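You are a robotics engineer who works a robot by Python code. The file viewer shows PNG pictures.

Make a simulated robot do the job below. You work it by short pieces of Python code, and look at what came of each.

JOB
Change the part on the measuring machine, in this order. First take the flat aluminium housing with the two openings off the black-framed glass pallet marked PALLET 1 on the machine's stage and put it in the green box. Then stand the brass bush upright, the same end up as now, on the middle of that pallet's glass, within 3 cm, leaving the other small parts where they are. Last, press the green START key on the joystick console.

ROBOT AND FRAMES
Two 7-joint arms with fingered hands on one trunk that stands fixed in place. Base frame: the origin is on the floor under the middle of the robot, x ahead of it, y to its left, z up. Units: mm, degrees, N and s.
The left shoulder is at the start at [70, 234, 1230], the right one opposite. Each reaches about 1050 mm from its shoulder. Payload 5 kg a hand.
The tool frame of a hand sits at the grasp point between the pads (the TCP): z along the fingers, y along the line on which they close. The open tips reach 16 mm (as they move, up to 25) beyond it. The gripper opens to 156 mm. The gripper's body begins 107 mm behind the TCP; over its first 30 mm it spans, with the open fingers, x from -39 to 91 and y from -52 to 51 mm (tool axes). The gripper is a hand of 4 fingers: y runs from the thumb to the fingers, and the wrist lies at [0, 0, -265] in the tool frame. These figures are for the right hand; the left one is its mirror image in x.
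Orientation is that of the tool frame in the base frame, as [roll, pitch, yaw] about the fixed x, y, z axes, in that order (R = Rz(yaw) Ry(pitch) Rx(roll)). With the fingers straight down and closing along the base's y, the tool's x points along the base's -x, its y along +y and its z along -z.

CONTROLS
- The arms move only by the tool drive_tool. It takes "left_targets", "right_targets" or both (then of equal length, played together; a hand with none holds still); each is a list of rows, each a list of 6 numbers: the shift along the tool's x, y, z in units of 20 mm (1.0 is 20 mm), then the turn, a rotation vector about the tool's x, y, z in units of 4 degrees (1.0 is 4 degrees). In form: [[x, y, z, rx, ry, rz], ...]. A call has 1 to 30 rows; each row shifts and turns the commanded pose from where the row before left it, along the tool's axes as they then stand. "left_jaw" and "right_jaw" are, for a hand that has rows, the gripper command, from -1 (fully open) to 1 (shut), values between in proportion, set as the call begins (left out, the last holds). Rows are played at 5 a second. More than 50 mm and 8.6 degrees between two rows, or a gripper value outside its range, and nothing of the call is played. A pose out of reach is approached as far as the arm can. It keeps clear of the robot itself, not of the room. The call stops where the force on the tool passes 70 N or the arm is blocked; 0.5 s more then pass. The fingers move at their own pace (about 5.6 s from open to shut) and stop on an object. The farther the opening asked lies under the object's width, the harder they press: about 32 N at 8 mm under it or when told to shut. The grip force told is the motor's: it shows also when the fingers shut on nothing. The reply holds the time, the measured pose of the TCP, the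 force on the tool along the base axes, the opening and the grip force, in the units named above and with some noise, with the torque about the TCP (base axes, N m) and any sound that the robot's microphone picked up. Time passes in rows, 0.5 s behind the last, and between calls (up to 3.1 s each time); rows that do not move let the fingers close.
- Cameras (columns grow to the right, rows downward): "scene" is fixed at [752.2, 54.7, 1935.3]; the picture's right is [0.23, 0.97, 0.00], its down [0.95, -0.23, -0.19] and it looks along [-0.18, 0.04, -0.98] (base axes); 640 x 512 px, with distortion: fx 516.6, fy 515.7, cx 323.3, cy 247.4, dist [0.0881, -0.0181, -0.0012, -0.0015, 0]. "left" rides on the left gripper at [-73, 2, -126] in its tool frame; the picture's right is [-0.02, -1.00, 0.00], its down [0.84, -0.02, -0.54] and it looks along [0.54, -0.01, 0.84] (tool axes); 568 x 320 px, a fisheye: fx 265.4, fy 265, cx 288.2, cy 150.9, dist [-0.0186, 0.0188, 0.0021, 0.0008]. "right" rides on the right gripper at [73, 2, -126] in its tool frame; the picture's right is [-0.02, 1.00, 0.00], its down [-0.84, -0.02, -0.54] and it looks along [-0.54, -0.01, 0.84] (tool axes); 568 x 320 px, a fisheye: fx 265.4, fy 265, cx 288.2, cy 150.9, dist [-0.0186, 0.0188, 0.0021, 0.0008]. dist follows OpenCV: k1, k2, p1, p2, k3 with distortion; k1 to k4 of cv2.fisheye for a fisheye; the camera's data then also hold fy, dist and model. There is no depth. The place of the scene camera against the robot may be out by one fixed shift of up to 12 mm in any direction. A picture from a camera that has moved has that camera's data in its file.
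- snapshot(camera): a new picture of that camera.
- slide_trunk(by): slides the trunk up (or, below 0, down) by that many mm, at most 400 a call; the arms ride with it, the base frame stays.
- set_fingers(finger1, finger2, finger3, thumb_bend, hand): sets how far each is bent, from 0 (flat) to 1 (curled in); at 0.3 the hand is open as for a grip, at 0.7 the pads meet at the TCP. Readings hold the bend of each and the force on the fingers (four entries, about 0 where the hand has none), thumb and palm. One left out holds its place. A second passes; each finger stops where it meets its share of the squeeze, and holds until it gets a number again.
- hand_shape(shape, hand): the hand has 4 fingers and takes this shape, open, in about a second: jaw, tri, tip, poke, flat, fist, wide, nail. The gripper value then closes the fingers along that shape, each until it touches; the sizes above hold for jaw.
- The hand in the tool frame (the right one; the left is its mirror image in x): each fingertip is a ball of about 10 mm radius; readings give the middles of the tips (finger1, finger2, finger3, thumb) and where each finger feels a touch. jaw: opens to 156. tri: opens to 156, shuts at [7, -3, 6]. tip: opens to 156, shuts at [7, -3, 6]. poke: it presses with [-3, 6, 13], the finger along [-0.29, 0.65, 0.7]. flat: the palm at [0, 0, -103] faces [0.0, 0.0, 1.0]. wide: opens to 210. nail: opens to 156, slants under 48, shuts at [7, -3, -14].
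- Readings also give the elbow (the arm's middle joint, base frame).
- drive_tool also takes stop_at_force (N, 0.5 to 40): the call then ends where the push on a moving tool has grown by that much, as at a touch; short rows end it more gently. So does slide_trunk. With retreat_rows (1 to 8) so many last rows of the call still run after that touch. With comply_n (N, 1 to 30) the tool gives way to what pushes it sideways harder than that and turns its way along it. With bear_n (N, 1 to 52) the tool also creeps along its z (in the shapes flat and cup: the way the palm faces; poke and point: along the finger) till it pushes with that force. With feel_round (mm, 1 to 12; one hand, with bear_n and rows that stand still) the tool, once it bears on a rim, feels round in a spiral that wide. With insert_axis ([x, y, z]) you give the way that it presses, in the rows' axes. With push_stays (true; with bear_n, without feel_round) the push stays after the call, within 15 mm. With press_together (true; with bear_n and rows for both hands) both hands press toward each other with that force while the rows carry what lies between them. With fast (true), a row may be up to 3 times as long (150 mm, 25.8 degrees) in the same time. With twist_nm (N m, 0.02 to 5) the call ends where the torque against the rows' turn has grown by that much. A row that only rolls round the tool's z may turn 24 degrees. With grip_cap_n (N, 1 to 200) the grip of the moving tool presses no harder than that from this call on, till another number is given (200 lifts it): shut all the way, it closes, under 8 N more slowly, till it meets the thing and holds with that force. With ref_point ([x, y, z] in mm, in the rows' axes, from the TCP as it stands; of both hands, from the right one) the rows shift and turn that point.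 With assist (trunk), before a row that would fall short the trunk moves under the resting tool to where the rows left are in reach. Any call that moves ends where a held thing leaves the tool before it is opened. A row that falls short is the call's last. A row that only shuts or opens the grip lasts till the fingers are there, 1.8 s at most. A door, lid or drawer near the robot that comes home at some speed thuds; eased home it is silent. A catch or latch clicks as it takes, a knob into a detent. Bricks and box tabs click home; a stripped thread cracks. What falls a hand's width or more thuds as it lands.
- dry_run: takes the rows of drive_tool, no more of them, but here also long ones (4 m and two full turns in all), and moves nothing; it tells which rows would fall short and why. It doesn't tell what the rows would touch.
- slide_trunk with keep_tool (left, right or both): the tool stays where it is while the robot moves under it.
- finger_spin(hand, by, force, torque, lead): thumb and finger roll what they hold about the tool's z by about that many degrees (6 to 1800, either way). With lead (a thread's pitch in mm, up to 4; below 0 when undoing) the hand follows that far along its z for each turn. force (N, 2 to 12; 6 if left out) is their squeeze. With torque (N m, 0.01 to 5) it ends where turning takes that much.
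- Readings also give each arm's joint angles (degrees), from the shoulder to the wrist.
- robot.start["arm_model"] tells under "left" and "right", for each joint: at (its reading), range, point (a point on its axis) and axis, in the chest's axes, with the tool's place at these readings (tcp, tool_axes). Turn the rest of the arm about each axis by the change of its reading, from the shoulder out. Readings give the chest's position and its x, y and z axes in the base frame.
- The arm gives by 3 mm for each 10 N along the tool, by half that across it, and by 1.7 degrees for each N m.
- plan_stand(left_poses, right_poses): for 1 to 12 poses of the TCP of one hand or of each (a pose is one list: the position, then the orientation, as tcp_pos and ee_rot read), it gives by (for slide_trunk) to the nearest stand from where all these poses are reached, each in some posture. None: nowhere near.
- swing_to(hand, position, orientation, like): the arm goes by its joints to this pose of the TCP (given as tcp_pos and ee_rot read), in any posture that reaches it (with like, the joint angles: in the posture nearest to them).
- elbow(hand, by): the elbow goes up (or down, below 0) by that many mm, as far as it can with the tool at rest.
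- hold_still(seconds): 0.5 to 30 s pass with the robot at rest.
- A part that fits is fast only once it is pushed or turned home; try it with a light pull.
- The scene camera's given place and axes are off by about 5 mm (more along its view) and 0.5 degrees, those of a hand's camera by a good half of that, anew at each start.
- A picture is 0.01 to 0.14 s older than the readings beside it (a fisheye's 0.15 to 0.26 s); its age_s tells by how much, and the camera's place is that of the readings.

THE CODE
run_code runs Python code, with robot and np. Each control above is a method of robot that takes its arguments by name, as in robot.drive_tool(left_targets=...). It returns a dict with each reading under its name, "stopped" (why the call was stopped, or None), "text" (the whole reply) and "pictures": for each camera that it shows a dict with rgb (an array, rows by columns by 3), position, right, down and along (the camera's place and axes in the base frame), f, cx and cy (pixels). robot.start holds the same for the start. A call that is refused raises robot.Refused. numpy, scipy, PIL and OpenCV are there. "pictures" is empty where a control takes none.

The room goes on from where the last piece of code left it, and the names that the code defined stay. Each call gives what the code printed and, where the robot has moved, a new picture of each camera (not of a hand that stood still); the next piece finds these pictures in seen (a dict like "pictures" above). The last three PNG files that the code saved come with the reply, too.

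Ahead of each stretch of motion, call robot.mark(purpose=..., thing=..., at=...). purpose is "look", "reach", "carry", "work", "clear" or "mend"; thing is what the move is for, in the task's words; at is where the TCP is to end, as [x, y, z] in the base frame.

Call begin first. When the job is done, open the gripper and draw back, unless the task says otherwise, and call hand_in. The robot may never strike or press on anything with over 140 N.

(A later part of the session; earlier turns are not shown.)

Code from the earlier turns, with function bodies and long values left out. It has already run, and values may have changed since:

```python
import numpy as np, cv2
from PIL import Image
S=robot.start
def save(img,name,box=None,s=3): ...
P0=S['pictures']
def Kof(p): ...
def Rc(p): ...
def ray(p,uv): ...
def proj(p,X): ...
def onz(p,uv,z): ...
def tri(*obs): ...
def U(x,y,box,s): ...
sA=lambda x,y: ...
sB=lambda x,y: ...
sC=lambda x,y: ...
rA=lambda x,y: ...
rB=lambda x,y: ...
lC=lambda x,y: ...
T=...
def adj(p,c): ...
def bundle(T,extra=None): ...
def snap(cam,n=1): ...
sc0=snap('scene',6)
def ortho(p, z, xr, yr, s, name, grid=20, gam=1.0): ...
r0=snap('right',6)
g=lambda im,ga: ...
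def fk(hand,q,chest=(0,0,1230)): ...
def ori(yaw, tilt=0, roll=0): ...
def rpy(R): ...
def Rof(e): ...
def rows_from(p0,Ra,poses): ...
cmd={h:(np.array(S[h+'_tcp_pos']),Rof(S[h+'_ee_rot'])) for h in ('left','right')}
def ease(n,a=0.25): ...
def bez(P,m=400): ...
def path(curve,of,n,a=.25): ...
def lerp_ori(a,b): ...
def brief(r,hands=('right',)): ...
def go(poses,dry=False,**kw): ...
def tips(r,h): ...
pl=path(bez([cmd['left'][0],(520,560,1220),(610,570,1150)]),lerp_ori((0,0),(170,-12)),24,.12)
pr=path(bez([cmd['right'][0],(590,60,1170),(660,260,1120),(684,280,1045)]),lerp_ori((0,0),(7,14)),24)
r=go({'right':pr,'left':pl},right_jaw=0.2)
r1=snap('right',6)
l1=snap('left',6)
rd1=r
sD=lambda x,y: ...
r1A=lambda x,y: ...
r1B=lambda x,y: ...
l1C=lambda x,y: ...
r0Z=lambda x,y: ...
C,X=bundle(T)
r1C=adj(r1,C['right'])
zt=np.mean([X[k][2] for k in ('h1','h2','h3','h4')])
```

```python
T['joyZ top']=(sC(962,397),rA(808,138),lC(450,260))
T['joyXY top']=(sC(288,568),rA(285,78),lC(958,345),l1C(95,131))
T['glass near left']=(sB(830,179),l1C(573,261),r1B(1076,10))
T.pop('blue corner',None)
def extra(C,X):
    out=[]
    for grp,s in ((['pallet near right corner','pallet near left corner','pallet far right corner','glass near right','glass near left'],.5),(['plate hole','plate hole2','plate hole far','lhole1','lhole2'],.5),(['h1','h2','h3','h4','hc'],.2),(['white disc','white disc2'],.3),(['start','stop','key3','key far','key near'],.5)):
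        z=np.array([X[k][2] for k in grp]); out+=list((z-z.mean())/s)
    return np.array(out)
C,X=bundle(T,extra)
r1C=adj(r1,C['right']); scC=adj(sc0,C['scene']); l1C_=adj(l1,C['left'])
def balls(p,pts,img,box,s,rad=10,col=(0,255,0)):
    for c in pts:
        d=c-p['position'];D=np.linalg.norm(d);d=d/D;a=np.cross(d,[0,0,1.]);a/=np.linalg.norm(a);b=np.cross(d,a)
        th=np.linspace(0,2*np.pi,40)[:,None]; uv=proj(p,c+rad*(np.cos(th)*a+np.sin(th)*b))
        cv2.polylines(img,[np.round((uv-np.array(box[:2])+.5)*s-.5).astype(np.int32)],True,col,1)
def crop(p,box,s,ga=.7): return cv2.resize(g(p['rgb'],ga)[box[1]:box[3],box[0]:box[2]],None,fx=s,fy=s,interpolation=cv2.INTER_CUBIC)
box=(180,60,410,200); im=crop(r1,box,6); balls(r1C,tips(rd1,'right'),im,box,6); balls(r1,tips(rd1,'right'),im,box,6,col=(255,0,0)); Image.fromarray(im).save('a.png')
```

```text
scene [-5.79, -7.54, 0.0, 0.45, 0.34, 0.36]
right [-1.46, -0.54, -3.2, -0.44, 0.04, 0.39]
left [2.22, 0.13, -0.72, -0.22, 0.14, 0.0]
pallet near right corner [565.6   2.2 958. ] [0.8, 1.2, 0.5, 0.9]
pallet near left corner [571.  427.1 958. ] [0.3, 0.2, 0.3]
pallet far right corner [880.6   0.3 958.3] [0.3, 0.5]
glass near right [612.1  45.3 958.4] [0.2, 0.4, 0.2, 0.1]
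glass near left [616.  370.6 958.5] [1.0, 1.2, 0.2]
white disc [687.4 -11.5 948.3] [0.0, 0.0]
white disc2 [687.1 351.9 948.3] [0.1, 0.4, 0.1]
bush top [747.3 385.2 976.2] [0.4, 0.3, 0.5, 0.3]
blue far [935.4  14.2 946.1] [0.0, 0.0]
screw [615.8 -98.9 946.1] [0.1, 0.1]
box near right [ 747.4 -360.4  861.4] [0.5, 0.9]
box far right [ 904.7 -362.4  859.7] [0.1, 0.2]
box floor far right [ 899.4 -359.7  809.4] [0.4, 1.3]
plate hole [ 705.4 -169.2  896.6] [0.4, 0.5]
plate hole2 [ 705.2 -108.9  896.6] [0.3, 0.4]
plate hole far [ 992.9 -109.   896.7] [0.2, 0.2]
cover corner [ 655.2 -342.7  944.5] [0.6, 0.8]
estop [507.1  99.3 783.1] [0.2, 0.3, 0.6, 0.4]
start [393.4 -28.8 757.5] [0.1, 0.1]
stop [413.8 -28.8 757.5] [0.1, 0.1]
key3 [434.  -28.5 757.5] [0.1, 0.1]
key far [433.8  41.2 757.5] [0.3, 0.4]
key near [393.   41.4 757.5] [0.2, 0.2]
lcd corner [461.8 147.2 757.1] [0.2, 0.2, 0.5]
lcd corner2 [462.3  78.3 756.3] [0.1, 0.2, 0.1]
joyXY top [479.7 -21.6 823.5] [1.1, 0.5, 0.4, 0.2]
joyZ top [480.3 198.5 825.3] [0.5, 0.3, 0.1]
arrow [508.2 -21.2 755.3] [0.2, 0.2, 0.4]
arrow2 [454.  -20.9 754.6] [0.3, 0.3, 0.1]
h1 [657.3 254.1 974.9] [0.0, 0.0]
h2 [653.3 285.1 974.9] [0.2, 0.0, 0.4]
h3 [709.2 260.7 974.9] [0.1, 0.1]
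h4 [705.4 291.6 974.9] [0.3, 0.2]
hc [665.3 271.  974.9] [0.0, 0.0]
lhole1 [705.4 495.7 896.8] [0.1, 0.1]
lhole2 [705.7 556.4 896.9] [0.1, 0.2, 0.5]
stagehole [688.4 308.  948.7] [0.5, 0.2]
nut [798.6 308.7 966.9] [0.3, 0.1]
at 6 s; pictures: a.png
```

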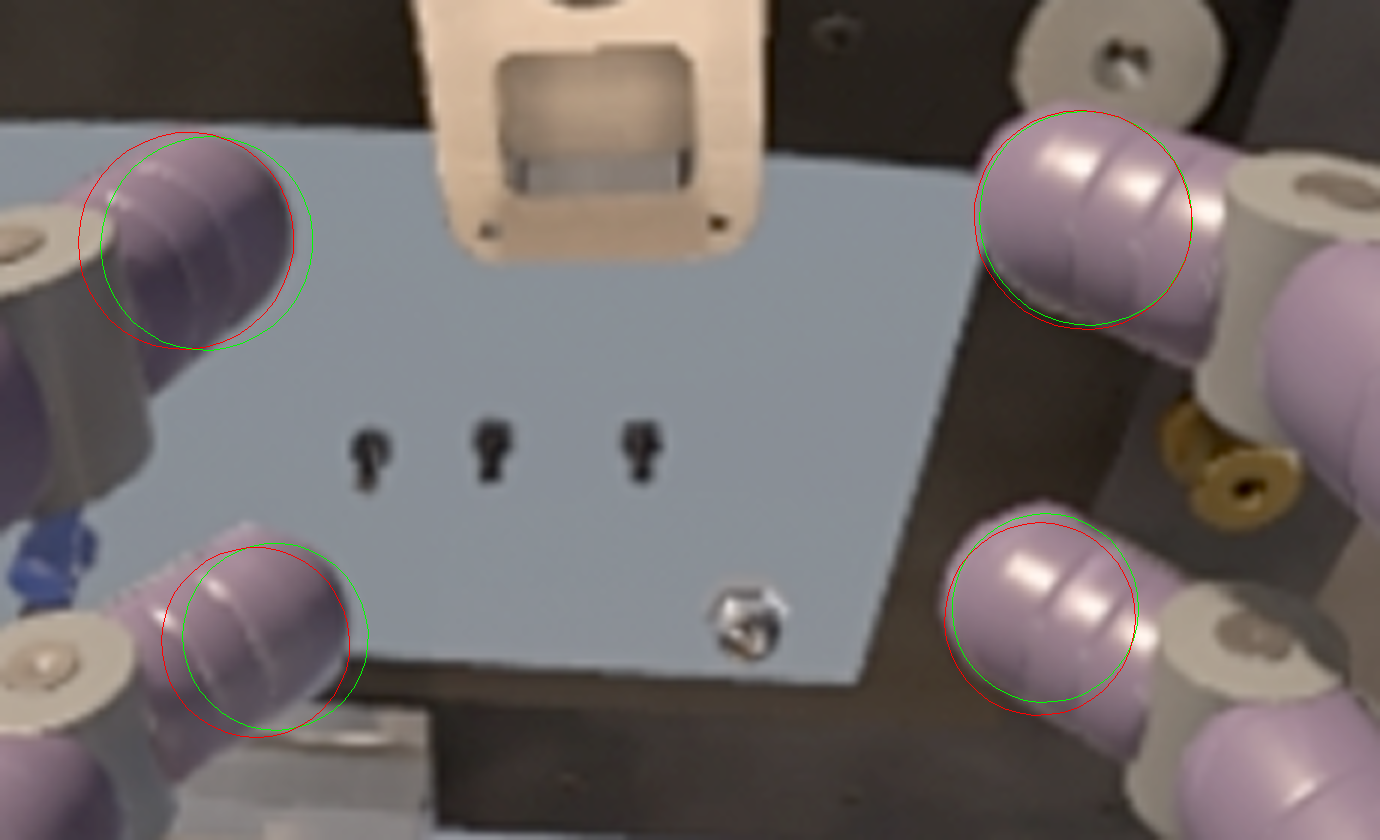

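```python
QH=ori(7.3,14); offR=np.array([22,0,6.5])
tp=np.array([681,273.5,981])-QH@offR; print(tp)
robot.mark(purpose='reach',thing='flat aluminium housing',at=[float(v) for v in tp-[0,0,10]])
ps=path(bez([cmd['right'][0],tp+[0,0,30],tp]),lerp_ori((7,14),(7.3,14)),7,.35)
r=go({'right':ps}); brief(r); print(tips(r,'right'))
r2=snap('right',5); rd2=r
box=(180,20,410,200); im=crop(r2,box,6); balls(r2,tips(r,'right'),im,box,6,col=(255,0,0)); Image.fromarray(im).save('a.png')
```

```text
[700.6 276.  992.6]
t 8.0 stopped None
  right tcp_pos [699.5, 277.2, 992.5]
  right ee_rot [180.0, 13.9, -172.6]
  right wrist_force [0.5, -0.2, -0.2]
  right finger_gap 63.2
  right grasp_force 0.1
  right bend [0.54, 0.54, 0.54, 0.54]
  right finger forces [0.0, 0.0, 0.0, 0.0, 0.0, 0.0]
  right fingertips [[22.1, 40.7, 6.7], [-21.8, 41.0, 6.3], [-22.9, -40.8, 6.2], [22.1, -40.7, 6.5]]
  right joint angles [93.7, -18.4, -94.7, 50.9, 84.0, -81.1, -27.1]
  right elbow [393.2, -93.4, 1246.8]
  chest [-0.2, 0.2, 1230.0] {"right joints allow a turn about the tool's z of": [200.0, -140.0]}
[[674.6 315.  980.7]
 [716.7 320.8 991.6]
 [728.3 239.8 992. ]
 [685.  234.3 980.9]]
at 8 s; pictures: scene, right, a.png
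```

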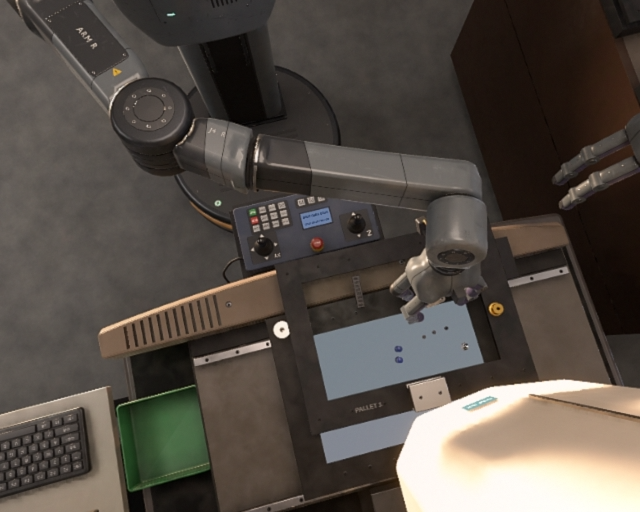

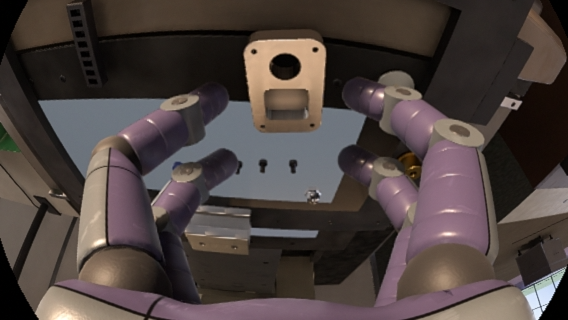

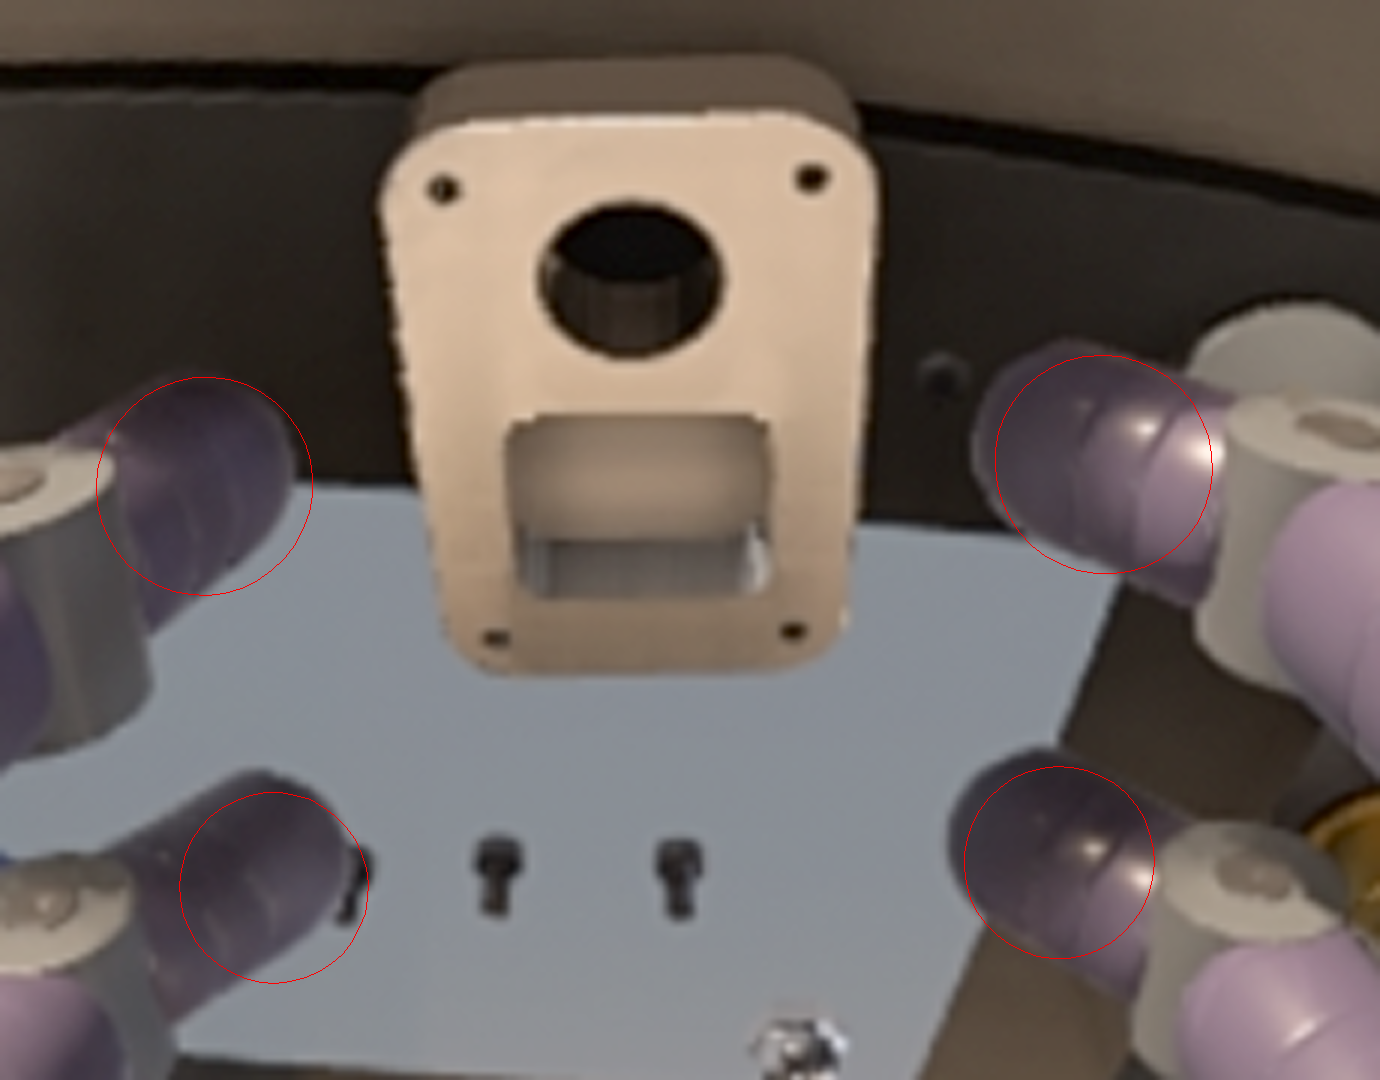

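```python
r2A=lambda x,y:(r2,U(x,y,(180,20),6))
for k,uv in dict(h1=(443,189),h2=(812,178),h3=(496,638),h4=(793,631),hc=(631,281)).items():
    T[k]=T[k]+(r2A(*uv),); print(k,tri(*[(adj(p,C[p['name']]),u) for p,u in T[k]]))
p=cmd['right'][0].copy()
ps=[(p-[0,0,d],QH) for d in (2,4,6,7.5,9,10,11,12,13,14,15)]
r=go({'right':ps},stop_at_force=2); brief(r); print(tips(r,'right'))
```

```text
h1 (array([657.1, 253.9, 974.4]), [0.3, 0.4, 0.7])
h2 (array([653.3, 285. , 974.1]), [0.6, 0.4, 0.2, 0.8])
h3 (array([709.2, 260.6, 973.8]), [0.6, 0.6, 0.9])
h4 (array([705. , 291.3, 974.4]), [0.3, 0.8, 0.9])
hc (array([665.2, 270.8, 974.1]), [0.4, 0.5, 0.8])
t 9.6 stopped stopped in row 6 (right hand): the force on the tool changed by as much as was asked; the commanded pose now lies on the row's line, as far along as the tool got
  right tcp_pos [699.8, 278.2, 986.8]
  right ee_rot [179.7, 13.9, -172.7]
  right wrist_force [-0.7, -0.3, 1.9]
  right finger_gap 63.2
  right grasp_force 0.1
  right bend [0.54, 0.54, 0.54, 0.54]
  right finger forces [1.9, 0.0, 0.0, 0.1, 0.0, 0.0]
  right fingertips [[22.1, 40.7, 6.7], [-21.8, 41.0, 6.3], [-22.9, -40.8, 6.2], [22.1, -40.7, 6.5]]
  right joint angles [93.1, -18.2, -94.9, 51.1, 83.7, -80.7, -27.0]
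  right elbow [391.0, -93.9, 1245.2]
  chest [-0.3, -0.1, 1230.0] {'right_touch': [[28.3, 41.0, 16.8], None, None, None], "right joints allow a turn about the tool's z of": [200.0, -140.0], 'stopped in row 6 (right hand)': "the force on the tool changed by as much as was asked; the commanded pose now lies on the row's line, as far along as the tool got"}
[[674.9 316.1 975.2]
 [717.  321.8 986.1]
 [728.6 240.8 986.1]
 [685.3 235.3 975. ]]
at 10 s; pictures: scene, right
```

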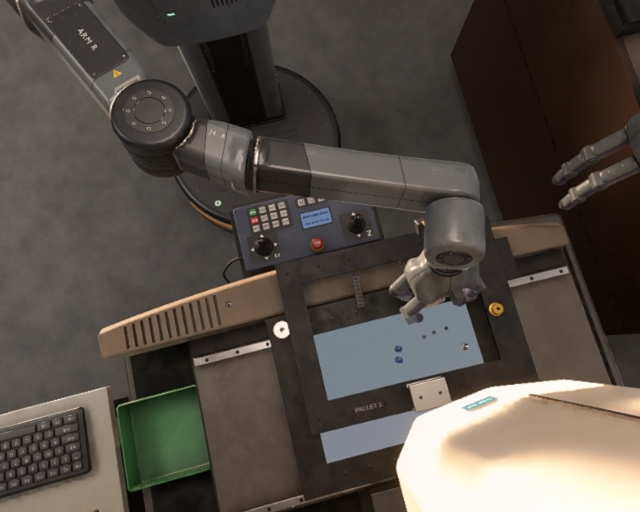

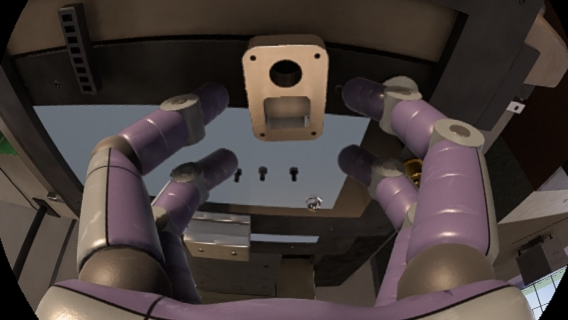

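```python
r=robot.drive_tool(right_targets=[[0]*6]*4,right_jaw=0.58,grip_cap_n=22); brief(r); print(tips(r,'right'))
r3=snap('right',4)
box=(180,20,410,200); im=crop(r3,box,6); Image.fromarray(im).save('a.png')
```

```text
t 11.5 stopped None
  right tcp_pos [699.4, 277.8, 987.3]
  right ee_rot [-179.9, 13.9, -172.6]
  right wrist_force [-0.6, -1.0, 0.9]
  right finger_gap 34.6
  right grasp_force 4.3
  right bend [0.6, 0.64, 0.64, 0.61]
  right finger forces [4.5, 0.0, 0.1, 0.1, 4.2, 0.0]
  right fingertips [[21.9, 29.4, 5.5], [-23.0, 21.7, 5.4], [-22.0, -22.4, 5.1], [22.2, -28.0, 6.4]]
  right joint angles [93.1, -18.2, -94.9, 51.2, 83.6, -80.8, -26.9]
  right elbow [393.8, -92.0, 1246.0]
  chest [-0.3, -0.1, 1230.0] {'left_mean force': [-0.03, 0.03, 0.03], 'right_mean force': [0.06, -0.02, 0.84], 'right_touch': [[23.3, 22.6, 8.1], None, None, [22.4, -21.2, 5.4]], "right joints allow a turn about the tool's z of": [200.0, -140.0]}
[[675.9 304.4 976.7]
 [720.  302.4 987.5]
 [724.7 258.5 987.7]
 [683.2 247.4 975.8]]
at 11 s; pictures: scene, right, a.png
```

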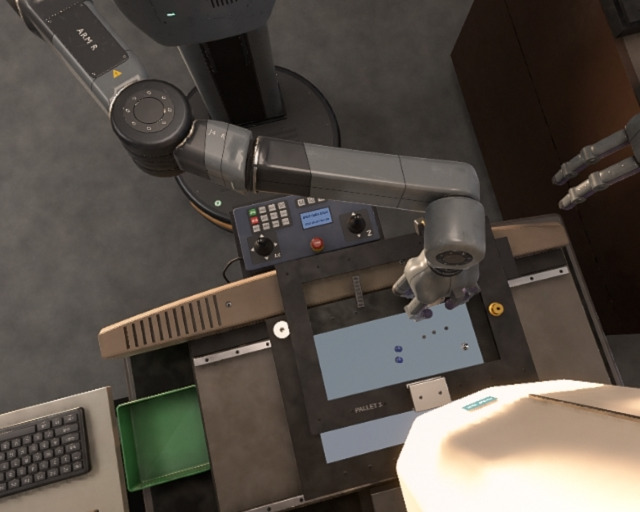

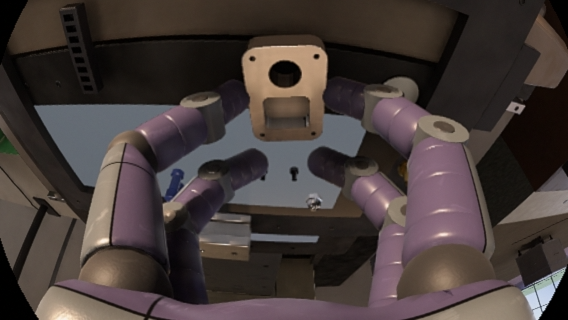

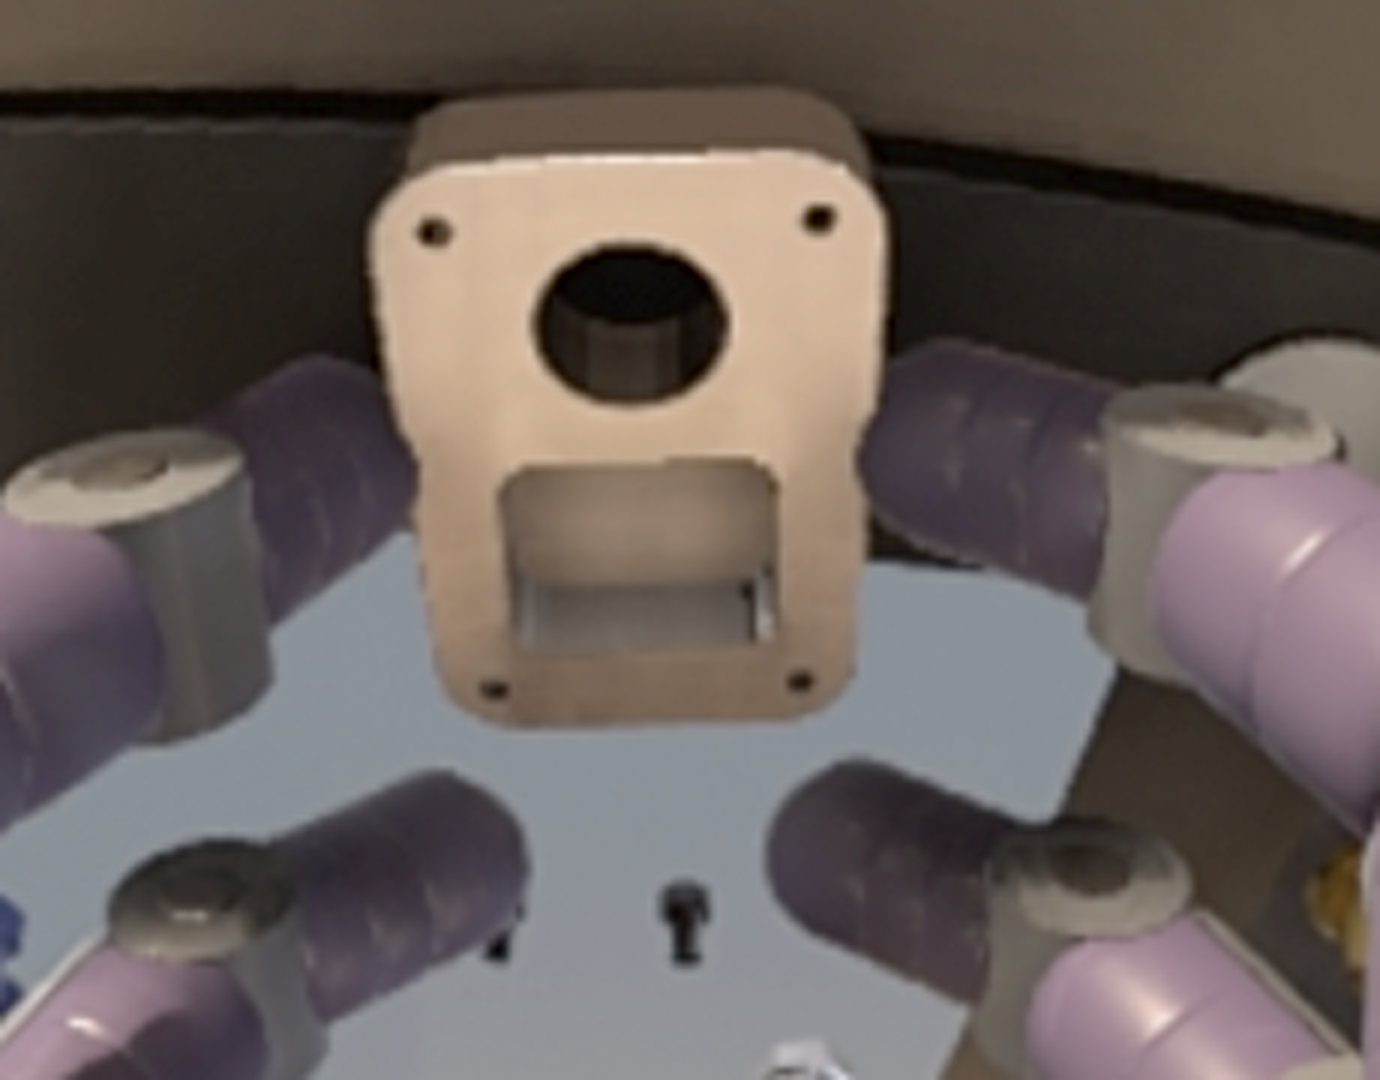

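```python
r=robot.drive_tool(right_targets=[[0]*6]*2,right_jaw=0.75,grip_cap_n=20); brief(r); print(tips(r,'right'))
```

```text
t 12.2 stopped None
  right tcp_pos [699.5, 277.9, 987.1]
  right ee_rot [-179.9, 13.9, -172.6]
  right wrist_force [0.5, 0.5, 0.1]
  right finger_gap 32.1
  right grasp_force 9.2
  right bend [0.6, 0.7, 0.7, 0.61]
  right finger forces [10.2, 0.0, 0.1, 0.1, 10.2, 0.0]
  right fingertips [[22.1, 28.0, 5.0], [-22.1, 12.3, 1.5], [-22.3, -12.7, 2.0], [21.6, -27.1, 5.6]]
  right joint angles [93.1, -18.2, -94.9, 51.2, 83.6, -80.8, -26.9]
  right elbow [393.0, -93.0, 1246.3]
  chest [-0.2, -0.0, 1230.0] {'left_mean force': [-0.24, -0.13, -0.1], 'right_mean force': [-0.35, -0.15, 0.53], 'right_touch': [[21.9, 22.1, 6.5], None, None, [22.2, -20.1, 4.7]], "right joints allow a turn about the tool's z of": [200.0, -140.0]}
[[675.8 303.1 976.9]
 [719.6 292.9 990.9]
 [723.1 268.2 990.5]
 [683.5 248.5 976.5]]
at 12 s; pictures: scene
```

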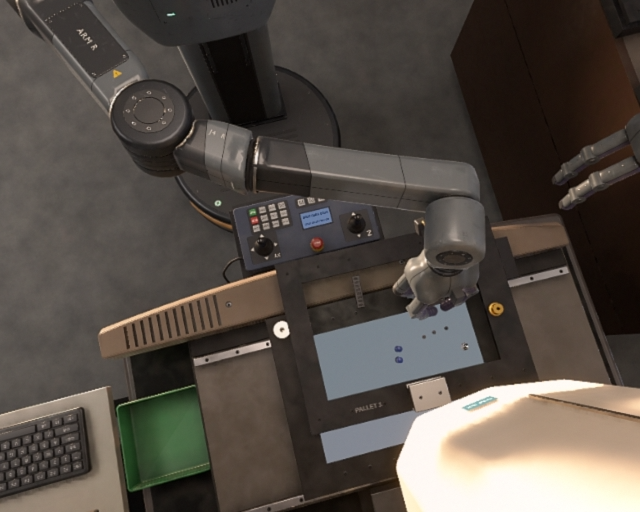

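```python
robot.mark(purpose='carry',thing='flat aluminium housing',at=[850,-283,840])
p=cmd['right'][0].copy(); QH2=cmd['right'][1]
r=go({'right':[(p+[0,0,d],QH2) for d in (2,6,12,19,25)]}); brief(r); print(tips(r,'right'))
r4=snap('right',4)
box=(180,20,410,200); im=crop(r4,box,6); Image.fromarray(im).save('a.png')
```

```text
t 13.7 stopped None
  right tcp_pos [699.6, 276.7, 1012.4]
  right ee_rot [-179.9, 13.9, -172.6]
  right wrist_force [0.1, -0.2, -1.2]
  right finger_gap 29.6
  right grasp_force 20.2
  right bend [0.6, 0.72, 0.72, 0.61]
  right finger forces [18.5, 0.0, 0.0, 0.0, 18.4, 0.0]
  right fingertips [[22.1, 28.0, 5.0], [-22.2, 7.1, 0.8], [-22.4, -7.1, -0.3], [22.0, -26.1, 6.4]]
  right joint angles [94.8, -18.5, -93.0, 50.6, 84.0, -82.8, -27.6]
  right elbow [393.8, -93.2, 1255.3]
  chest [-0.1, -0.2, 1230.0] {'right_touch': [[21.5, 21.4, 6.1], None, None, [21.7, -20.3, 5.2]], "right joints allow a turn about the tool's z of": [200.0, -140.0]}
[[ 675.9  301.9 1002.2]
 [ 720.2  286.5 1016.9]
 [ 722.   272.5 1018.1]
 [ 683.3  248.3 1000.9]]
at 14 s; pictures: scene, right, a.png
```

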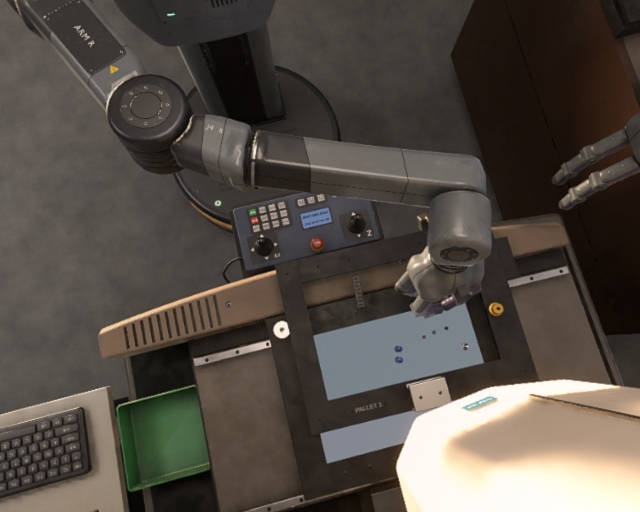

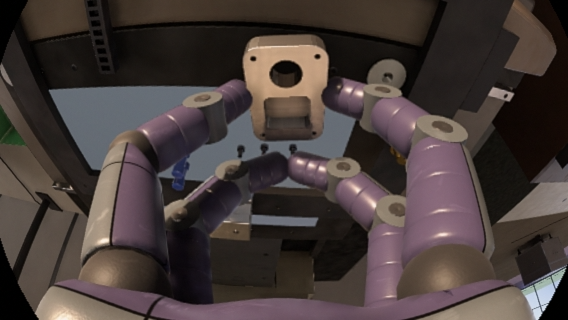

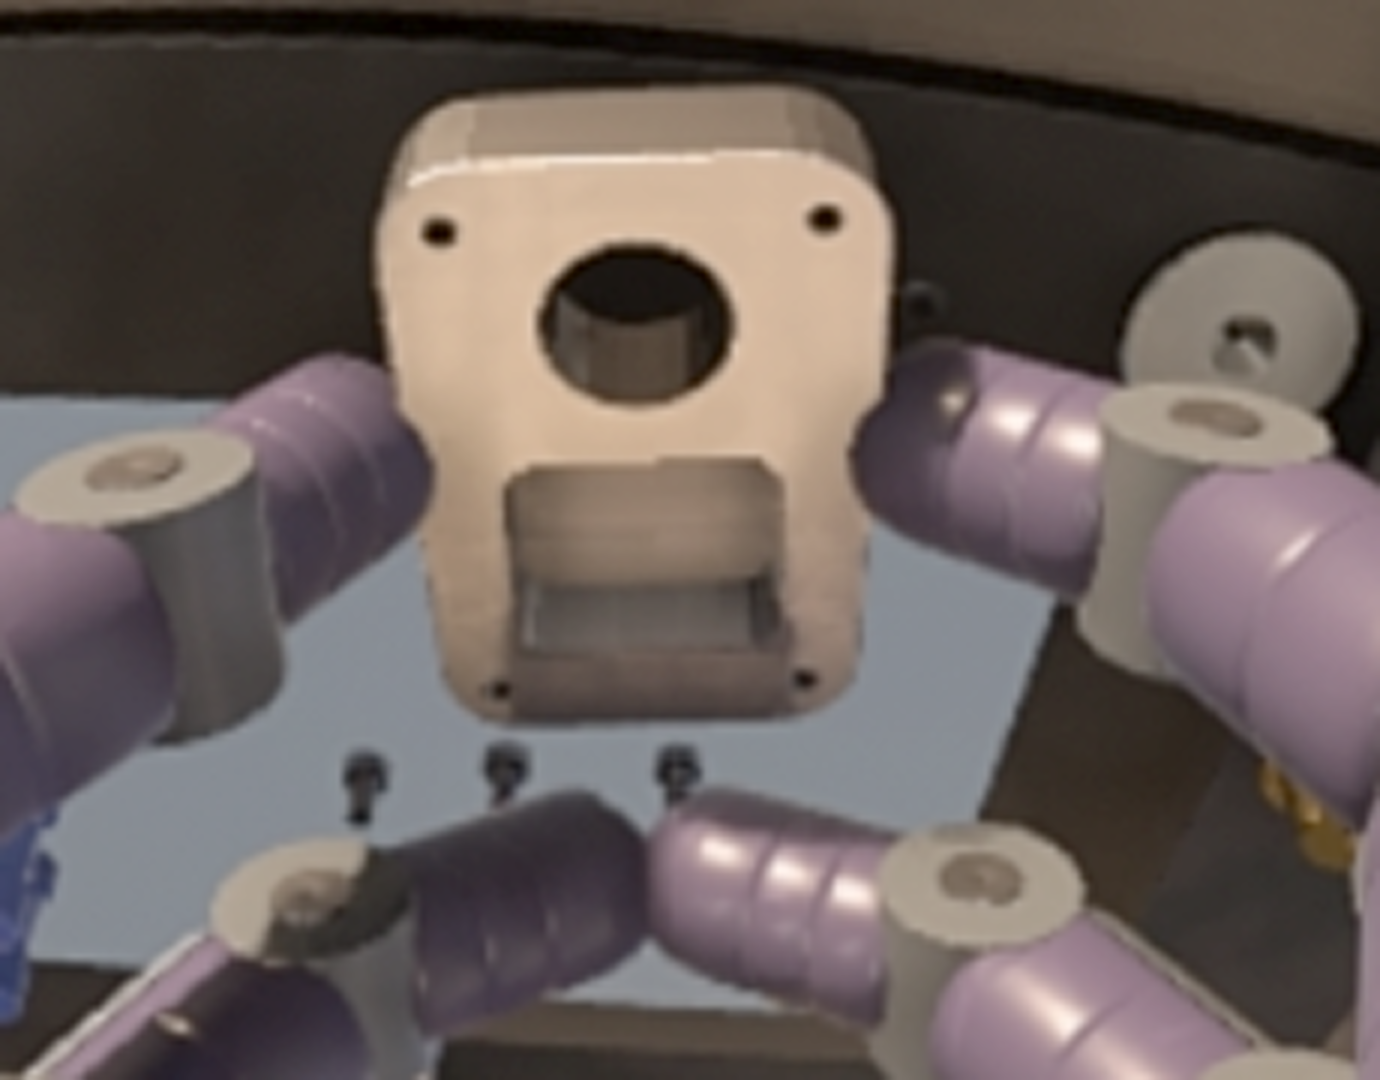

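```python
def toolcam(p,hand):
    q=dict(p); s=1 if hand=='right' else -1
    R=Rof(S[hand+'_ee_rot']); P=P0[hand]
    q['position']=np.array([73.*s,2,-126]); 
    for k in ('right','down','along'): q[k]=R.T@P[k]
    return q
def onx(p,uv,x):
    o,d=ray(p,uv); return o+d*(x-o[0])/d[0]
tc=toolcam(r4,'right')
save(g(r4['rgb'],.6),'a.png',(60,60,510,320),3.3)
for n,uv,x in [('dip',(202,98),32),('dip',(382,89),32),('pip',(440,126),33),('pip outer',(467,133),33),('outer',(101,175),24),('outer',(473,180),24),('tip',(232,97),22),('tip',(340,95),22)]: print(n,onx(tc,uv,x))
print('open63')
for n,uv,x in [('dip',(403,92),32),('pip',(459,131),33),('pip outer',(484,138),33),('outer',(87,175),24)]: print(n,onx(tc,uv,x))
scC=adj(sc0,C['scene'])
for uv,z in [((196,385),898),((208,470),898),((193,360),898),((117,406),862),((129,491),862)]: print(onz(scC,uv,z))
r0C=adj(r0,C['right'])
for xy in [(748,510),(815,1005)]: print(onz(r0C,rB(*xy)[1],898))
save(g(sc0['rgb'],.6),'b.png',(100,340,240,512),7)
save(g(r0['rgb'],.6),'c.png',(170,125,280,220),10)
```

```text
dip [ 32.  -37.9 -17.3]
dip [32.  46.1 -9.9]
pip [ 33.   56.4 -49.7]
pip outer [ 33.   66.1 -54.8]
outer [ 24.  -67.4 -64.1]
outer [ 24.   62.2 -70.5]
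tip [ 22.  -29.7   7.8]
tip [22.  28.9  7. ]
open63
dip [ 32.   56.2 -13. ]
pip [ 33.   63.1 -53.4]
pip outer [ 33.   72.2 -58.4]
outer [ 24.  -74.9 -64.4]
[ 747.5 -197.4  898. ]
[ 901.7 -203.5  898. ]
[ 700.  -194.3  898. ]
[ 747.7 -360.7  862. ]
[ 904.8 -361.4  862. ]
[ 696.9 -194.8  898. ]
[ 993.6 -196.8  898. ]
at 14 s; pictures: a.png, b.png, c.png
```

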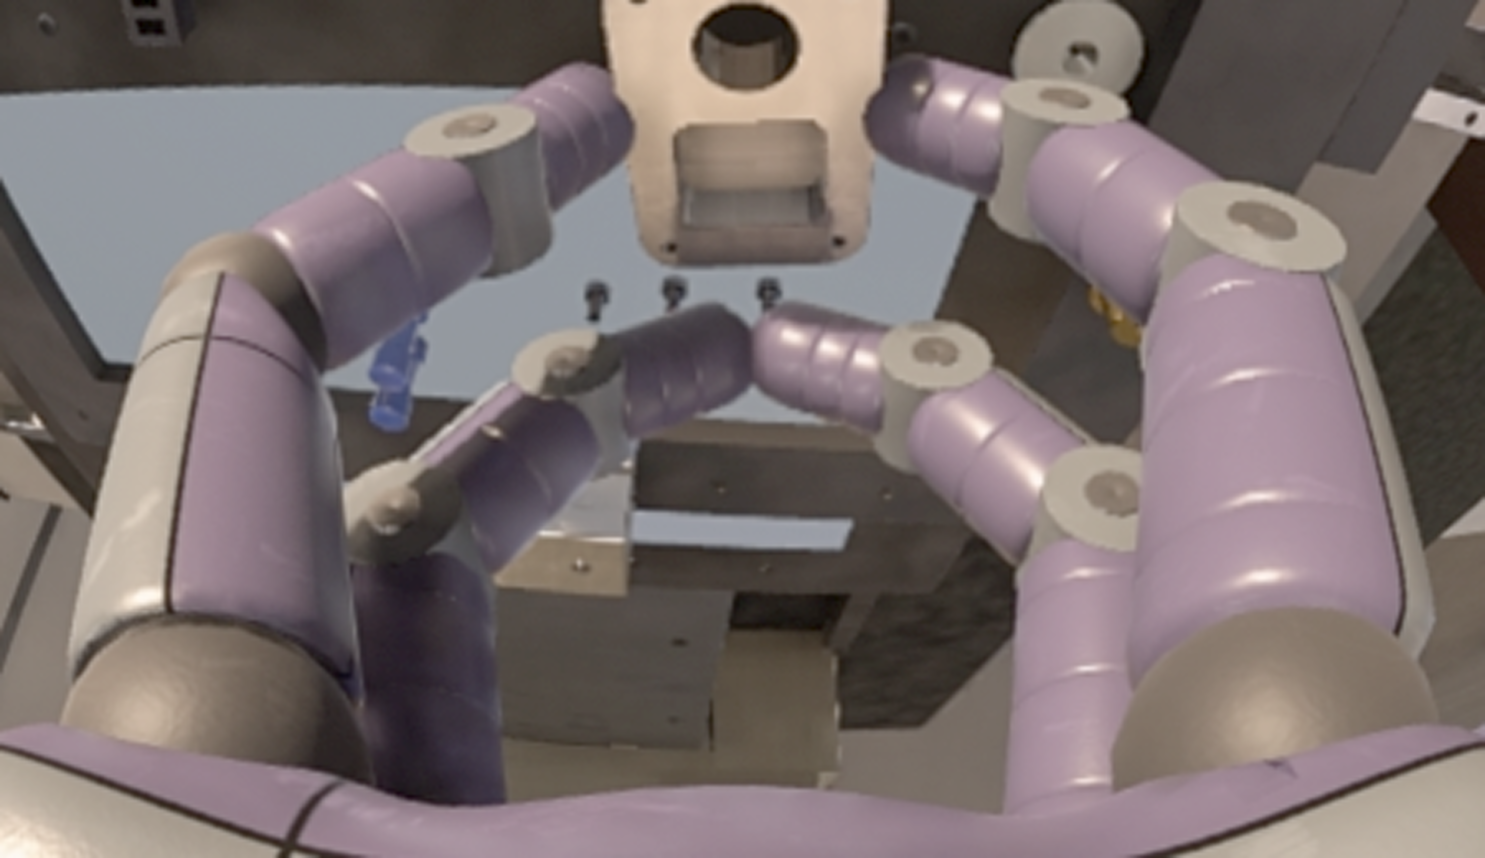

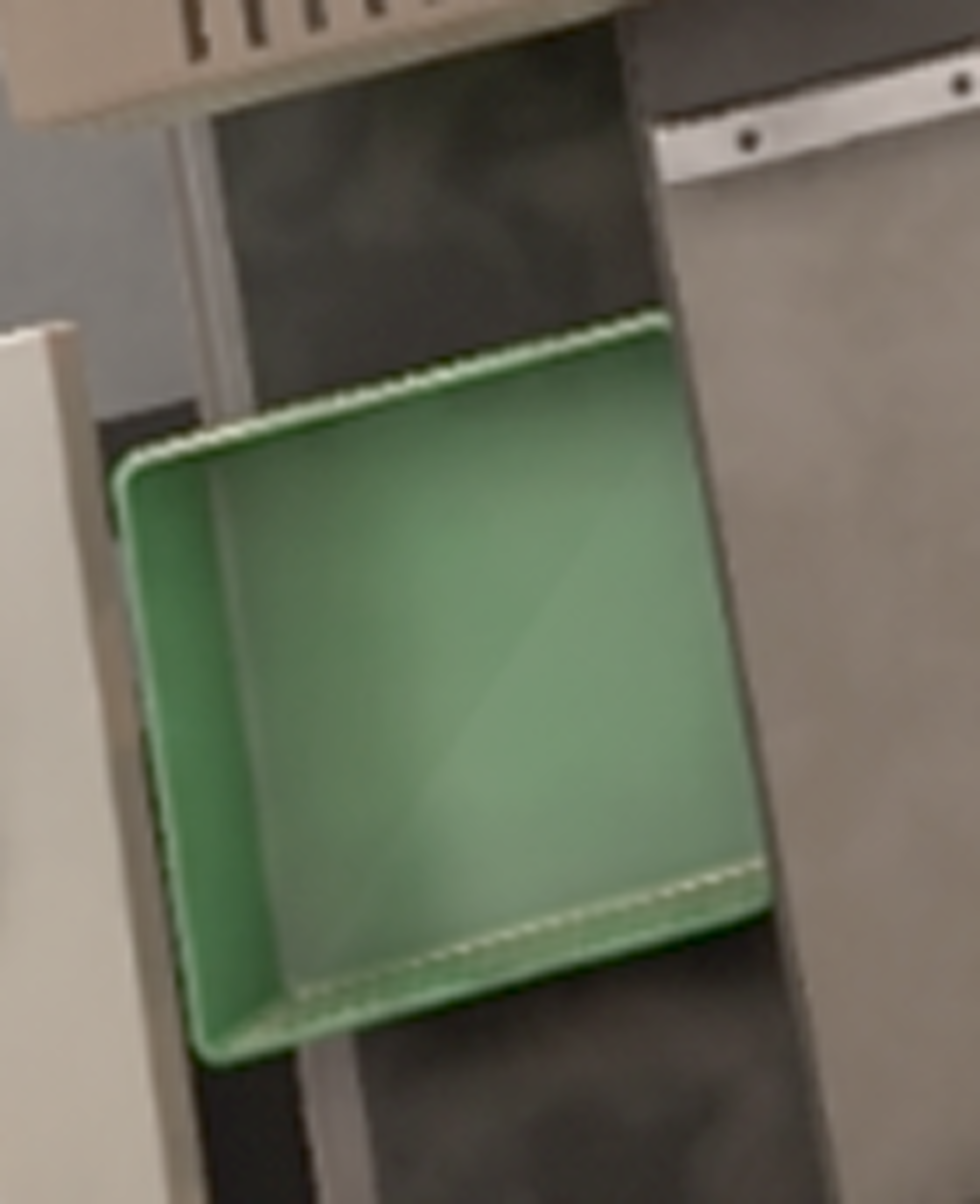

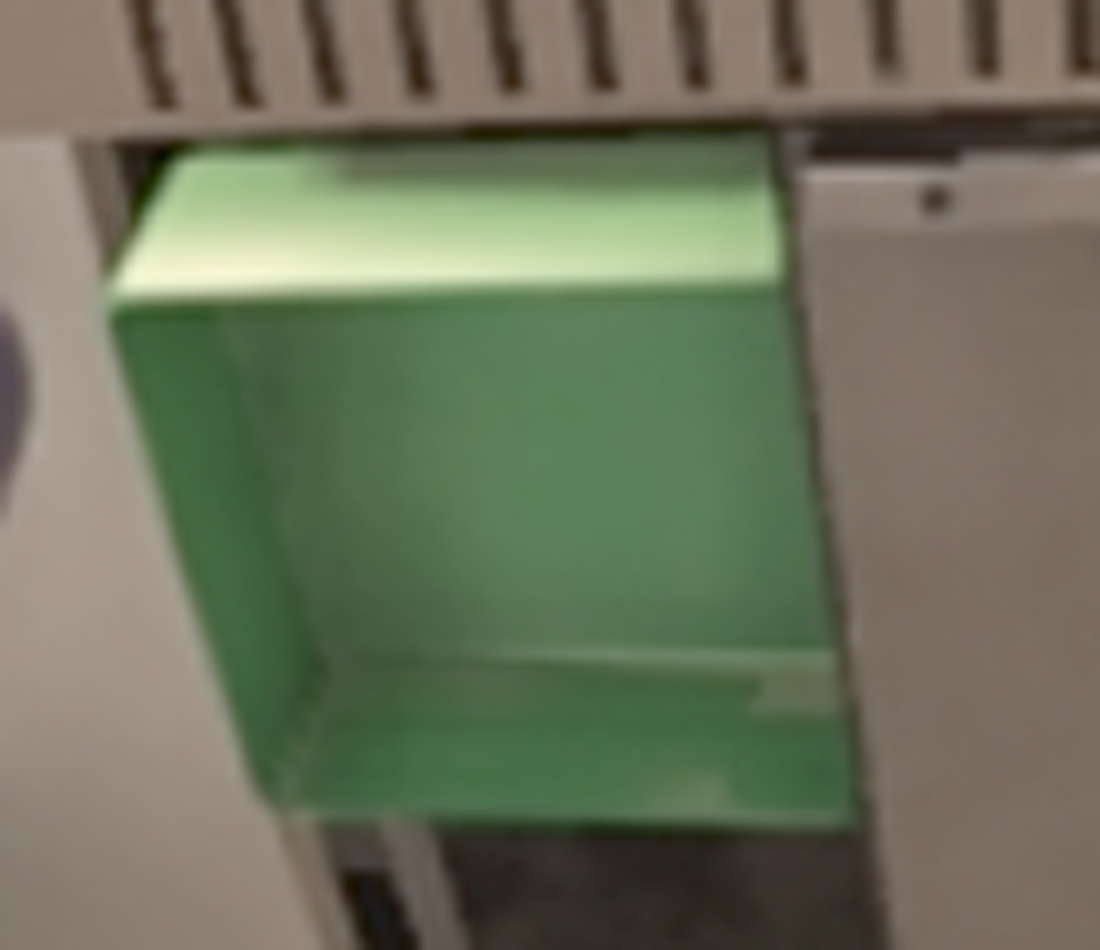

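```python
p=cmd['right'][0].copy()
cv_=bez([p,p+[-5,0,80],(670,130,1090),(780,-200,1070),(846,-282,1070),(846,-282,925)])
ps=path(cv_,lerp_ori((7.3,14),(0,14)),26,.3)
print(np.array([q for q,_ in ps])[::2])
d=robot.dry_run(right_targets=rows_from(*cmd['right'],ps))['text']; print(d)
if d.startswith('every row'):
    robot.mark(purpose='carry',thing='flat aluminium housing',at=[846,-282,833])
    r=go({'right':ps}); brief(r); print(tips(r,'right'))
    r5=snap('right',4); rd5=r
    save(g(r5['rgb'],.6),'a.png',(110,0,460,220),4)
```

```text
[[ 699.6  278.1 1014.2]
 [ 697.9  273.  1032.6]
 [ 696.   243.2 1056.2]
 [ 699.4  187.  1070.1]
 [ 710.2  113.9 1075.9]
 [ 725.8   40.  1076.1]
 [ 745.2  -33.  1072.6]
 [ 767.7 -104.8 1065.2]
 [ 793.5 -174.5 1051.7]
 [ 821.2 -237.7 1025.4]
 [ 839.8 -272.7  984. ]
 [ 845.3 -281.1  946.8]
 [ 846.  -282.   927.4]]
every row is in reach
right fingertips at the last pose, as now bent (base frame): [[826.0, -257.0, 916.0], [867.0, -278.0, 932.0], [867.0, -292.0, 932.0], [826.0, -311.0, 916.0]]
t 19.4 stopped None
  right tcp_pos [844.0, -284.8, 925.6]
  right ee_rot [-179.8, 13.9, -179.6]
  right wrist_force [0.6, 0.1, -1.7]
  right finger_gap 29.6
  right grasp_force 19.7
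  right bend [0.61, 0.72, 0.72, 0.61]
  right finger forces [19.2, 0.0, 0.1, 0.0, 19.2, 0.1]
  right fingertips [[22.1, 28.0, 5.0], [-22.2, 7.1, 0.8], [-22.4, -7.1, -0.3], [22.0, -26.1, 6.4]]
  right joint angles [86.8, 37.1, -93.3, 68.6, 81.7, -72.5, -57.2]
  right elbow [367.8, -419.5, 1218.0]
  chest [0.9, 0.6, 1234.7] {'right_touch': [[22.5, 22.3, 5.7], None, None, [21.6, -20.2, 6.7]], "right joints allow a turn about the tool's z of": [230.0, -110.0]}
[[ 823.6 -257.   915.3]
 [ 865.7 -277.6  930.1]
 [ 865.7 -291.7  931.3]
 [ 824.3 -311.1  914.2]]
at 19 s; pictures: scene, right, a.png
```

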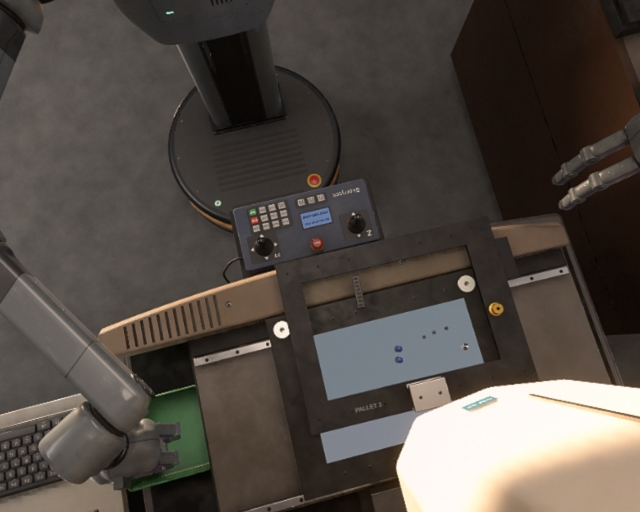

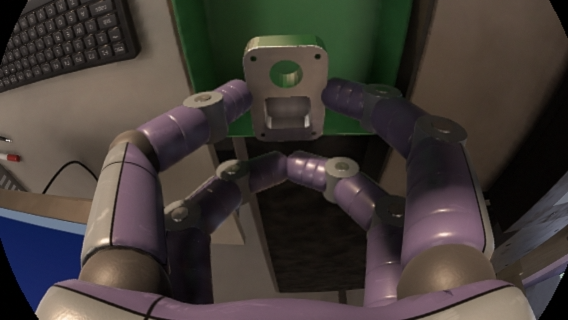

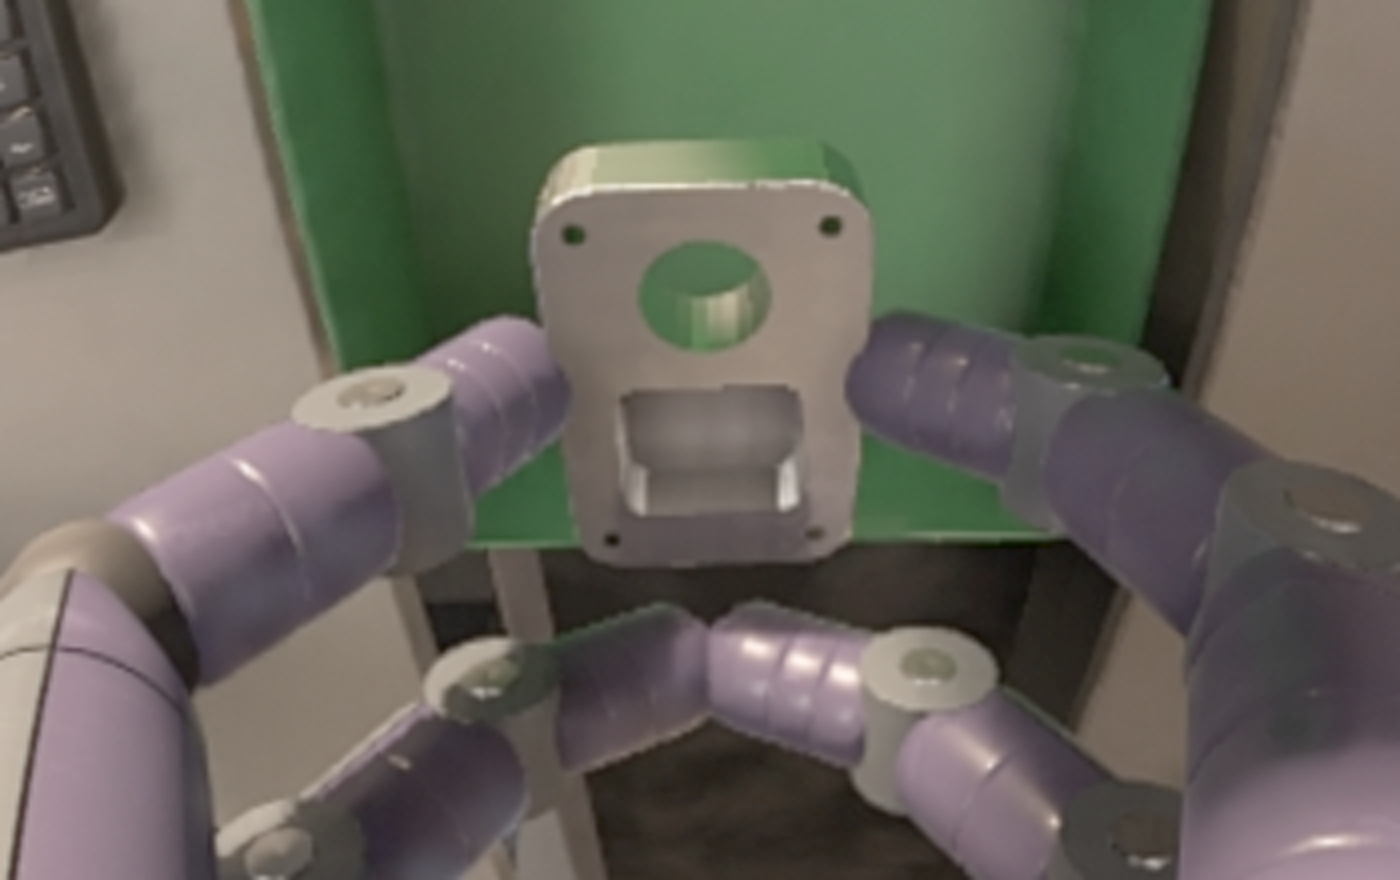

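```python
r5A=lambda x,y:U(x,y,(110,0),4)
for P in (r5,adj(r5,C['right'])):
  print(P['position'])
  for z in (860,866):
    print(z,[onz(P,r5A(*xy),z)[:2] for xy in [(250,10),(337,360),(1210,10),(1146,330),(490,546),(1050,540)]])
  print([onz(P,r5A(*xy),898)[:2] for xy in [(1312,10),(1205,380),(1070,730)]])
  print([onz(P,r5A(*xy),810)[:2] for xy in [(378,10),(425,330),(1090,10),(1040,320)]])
```

```text
[ 742.7 -284.7 1030.2]
860 [array([ 779.1, -361.8]), array([ 851.9, -361.1]), array([ 780.9, -202.6]), array([ 846.9, -201.4]), array([ 904.1, -337.7]), array([ 904.2, -210.7])]
866 [array([ 777.8, -359.1]), array([ 848.1, -358.4]), array([ 779.6, -205.5]), array([ 843.2, -204.4]), array([ 898.4, -335.9]), array([ 898.5, -213.3])]
[array([ 769.8, -205.7]), array([ 832.4, -207.2]), array([ 925.6, -209.5])]
[array([ 794.4, -355.6]), array([ 876.9, -358.3]), array([ 796. , -206.3]), array([ 876.2, -206.2])]
[ 740.  -286.1 1032. ]
860 [array([ 777.7, -363.2]), array([ 851.7, -363.1]), array([ 780.4, -202.1]), array([ 847.8, -200.9]), array([ 905.1, -339.8]), array([ 906.4, -210.4])]
866 [array([ 776.4, -360.5]), array([ 847.8, -360.4]), array([ 779., -205.]), array([ 844. , -203.9]), array([ 899.4, -337.9]), array([ 900.6, -213. ])]
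[array([ 768.9, -205.1]), array([ 833. , -206.6]), array([ 929.3, -208.9])]
[array([ 793.6, -356.6]), array([ 877.1, -359.9]), array([ 795.9, -205.8]), array([ 877.5, -205.8])]
at 19 s; pictures: none, as the robot has not moved
```

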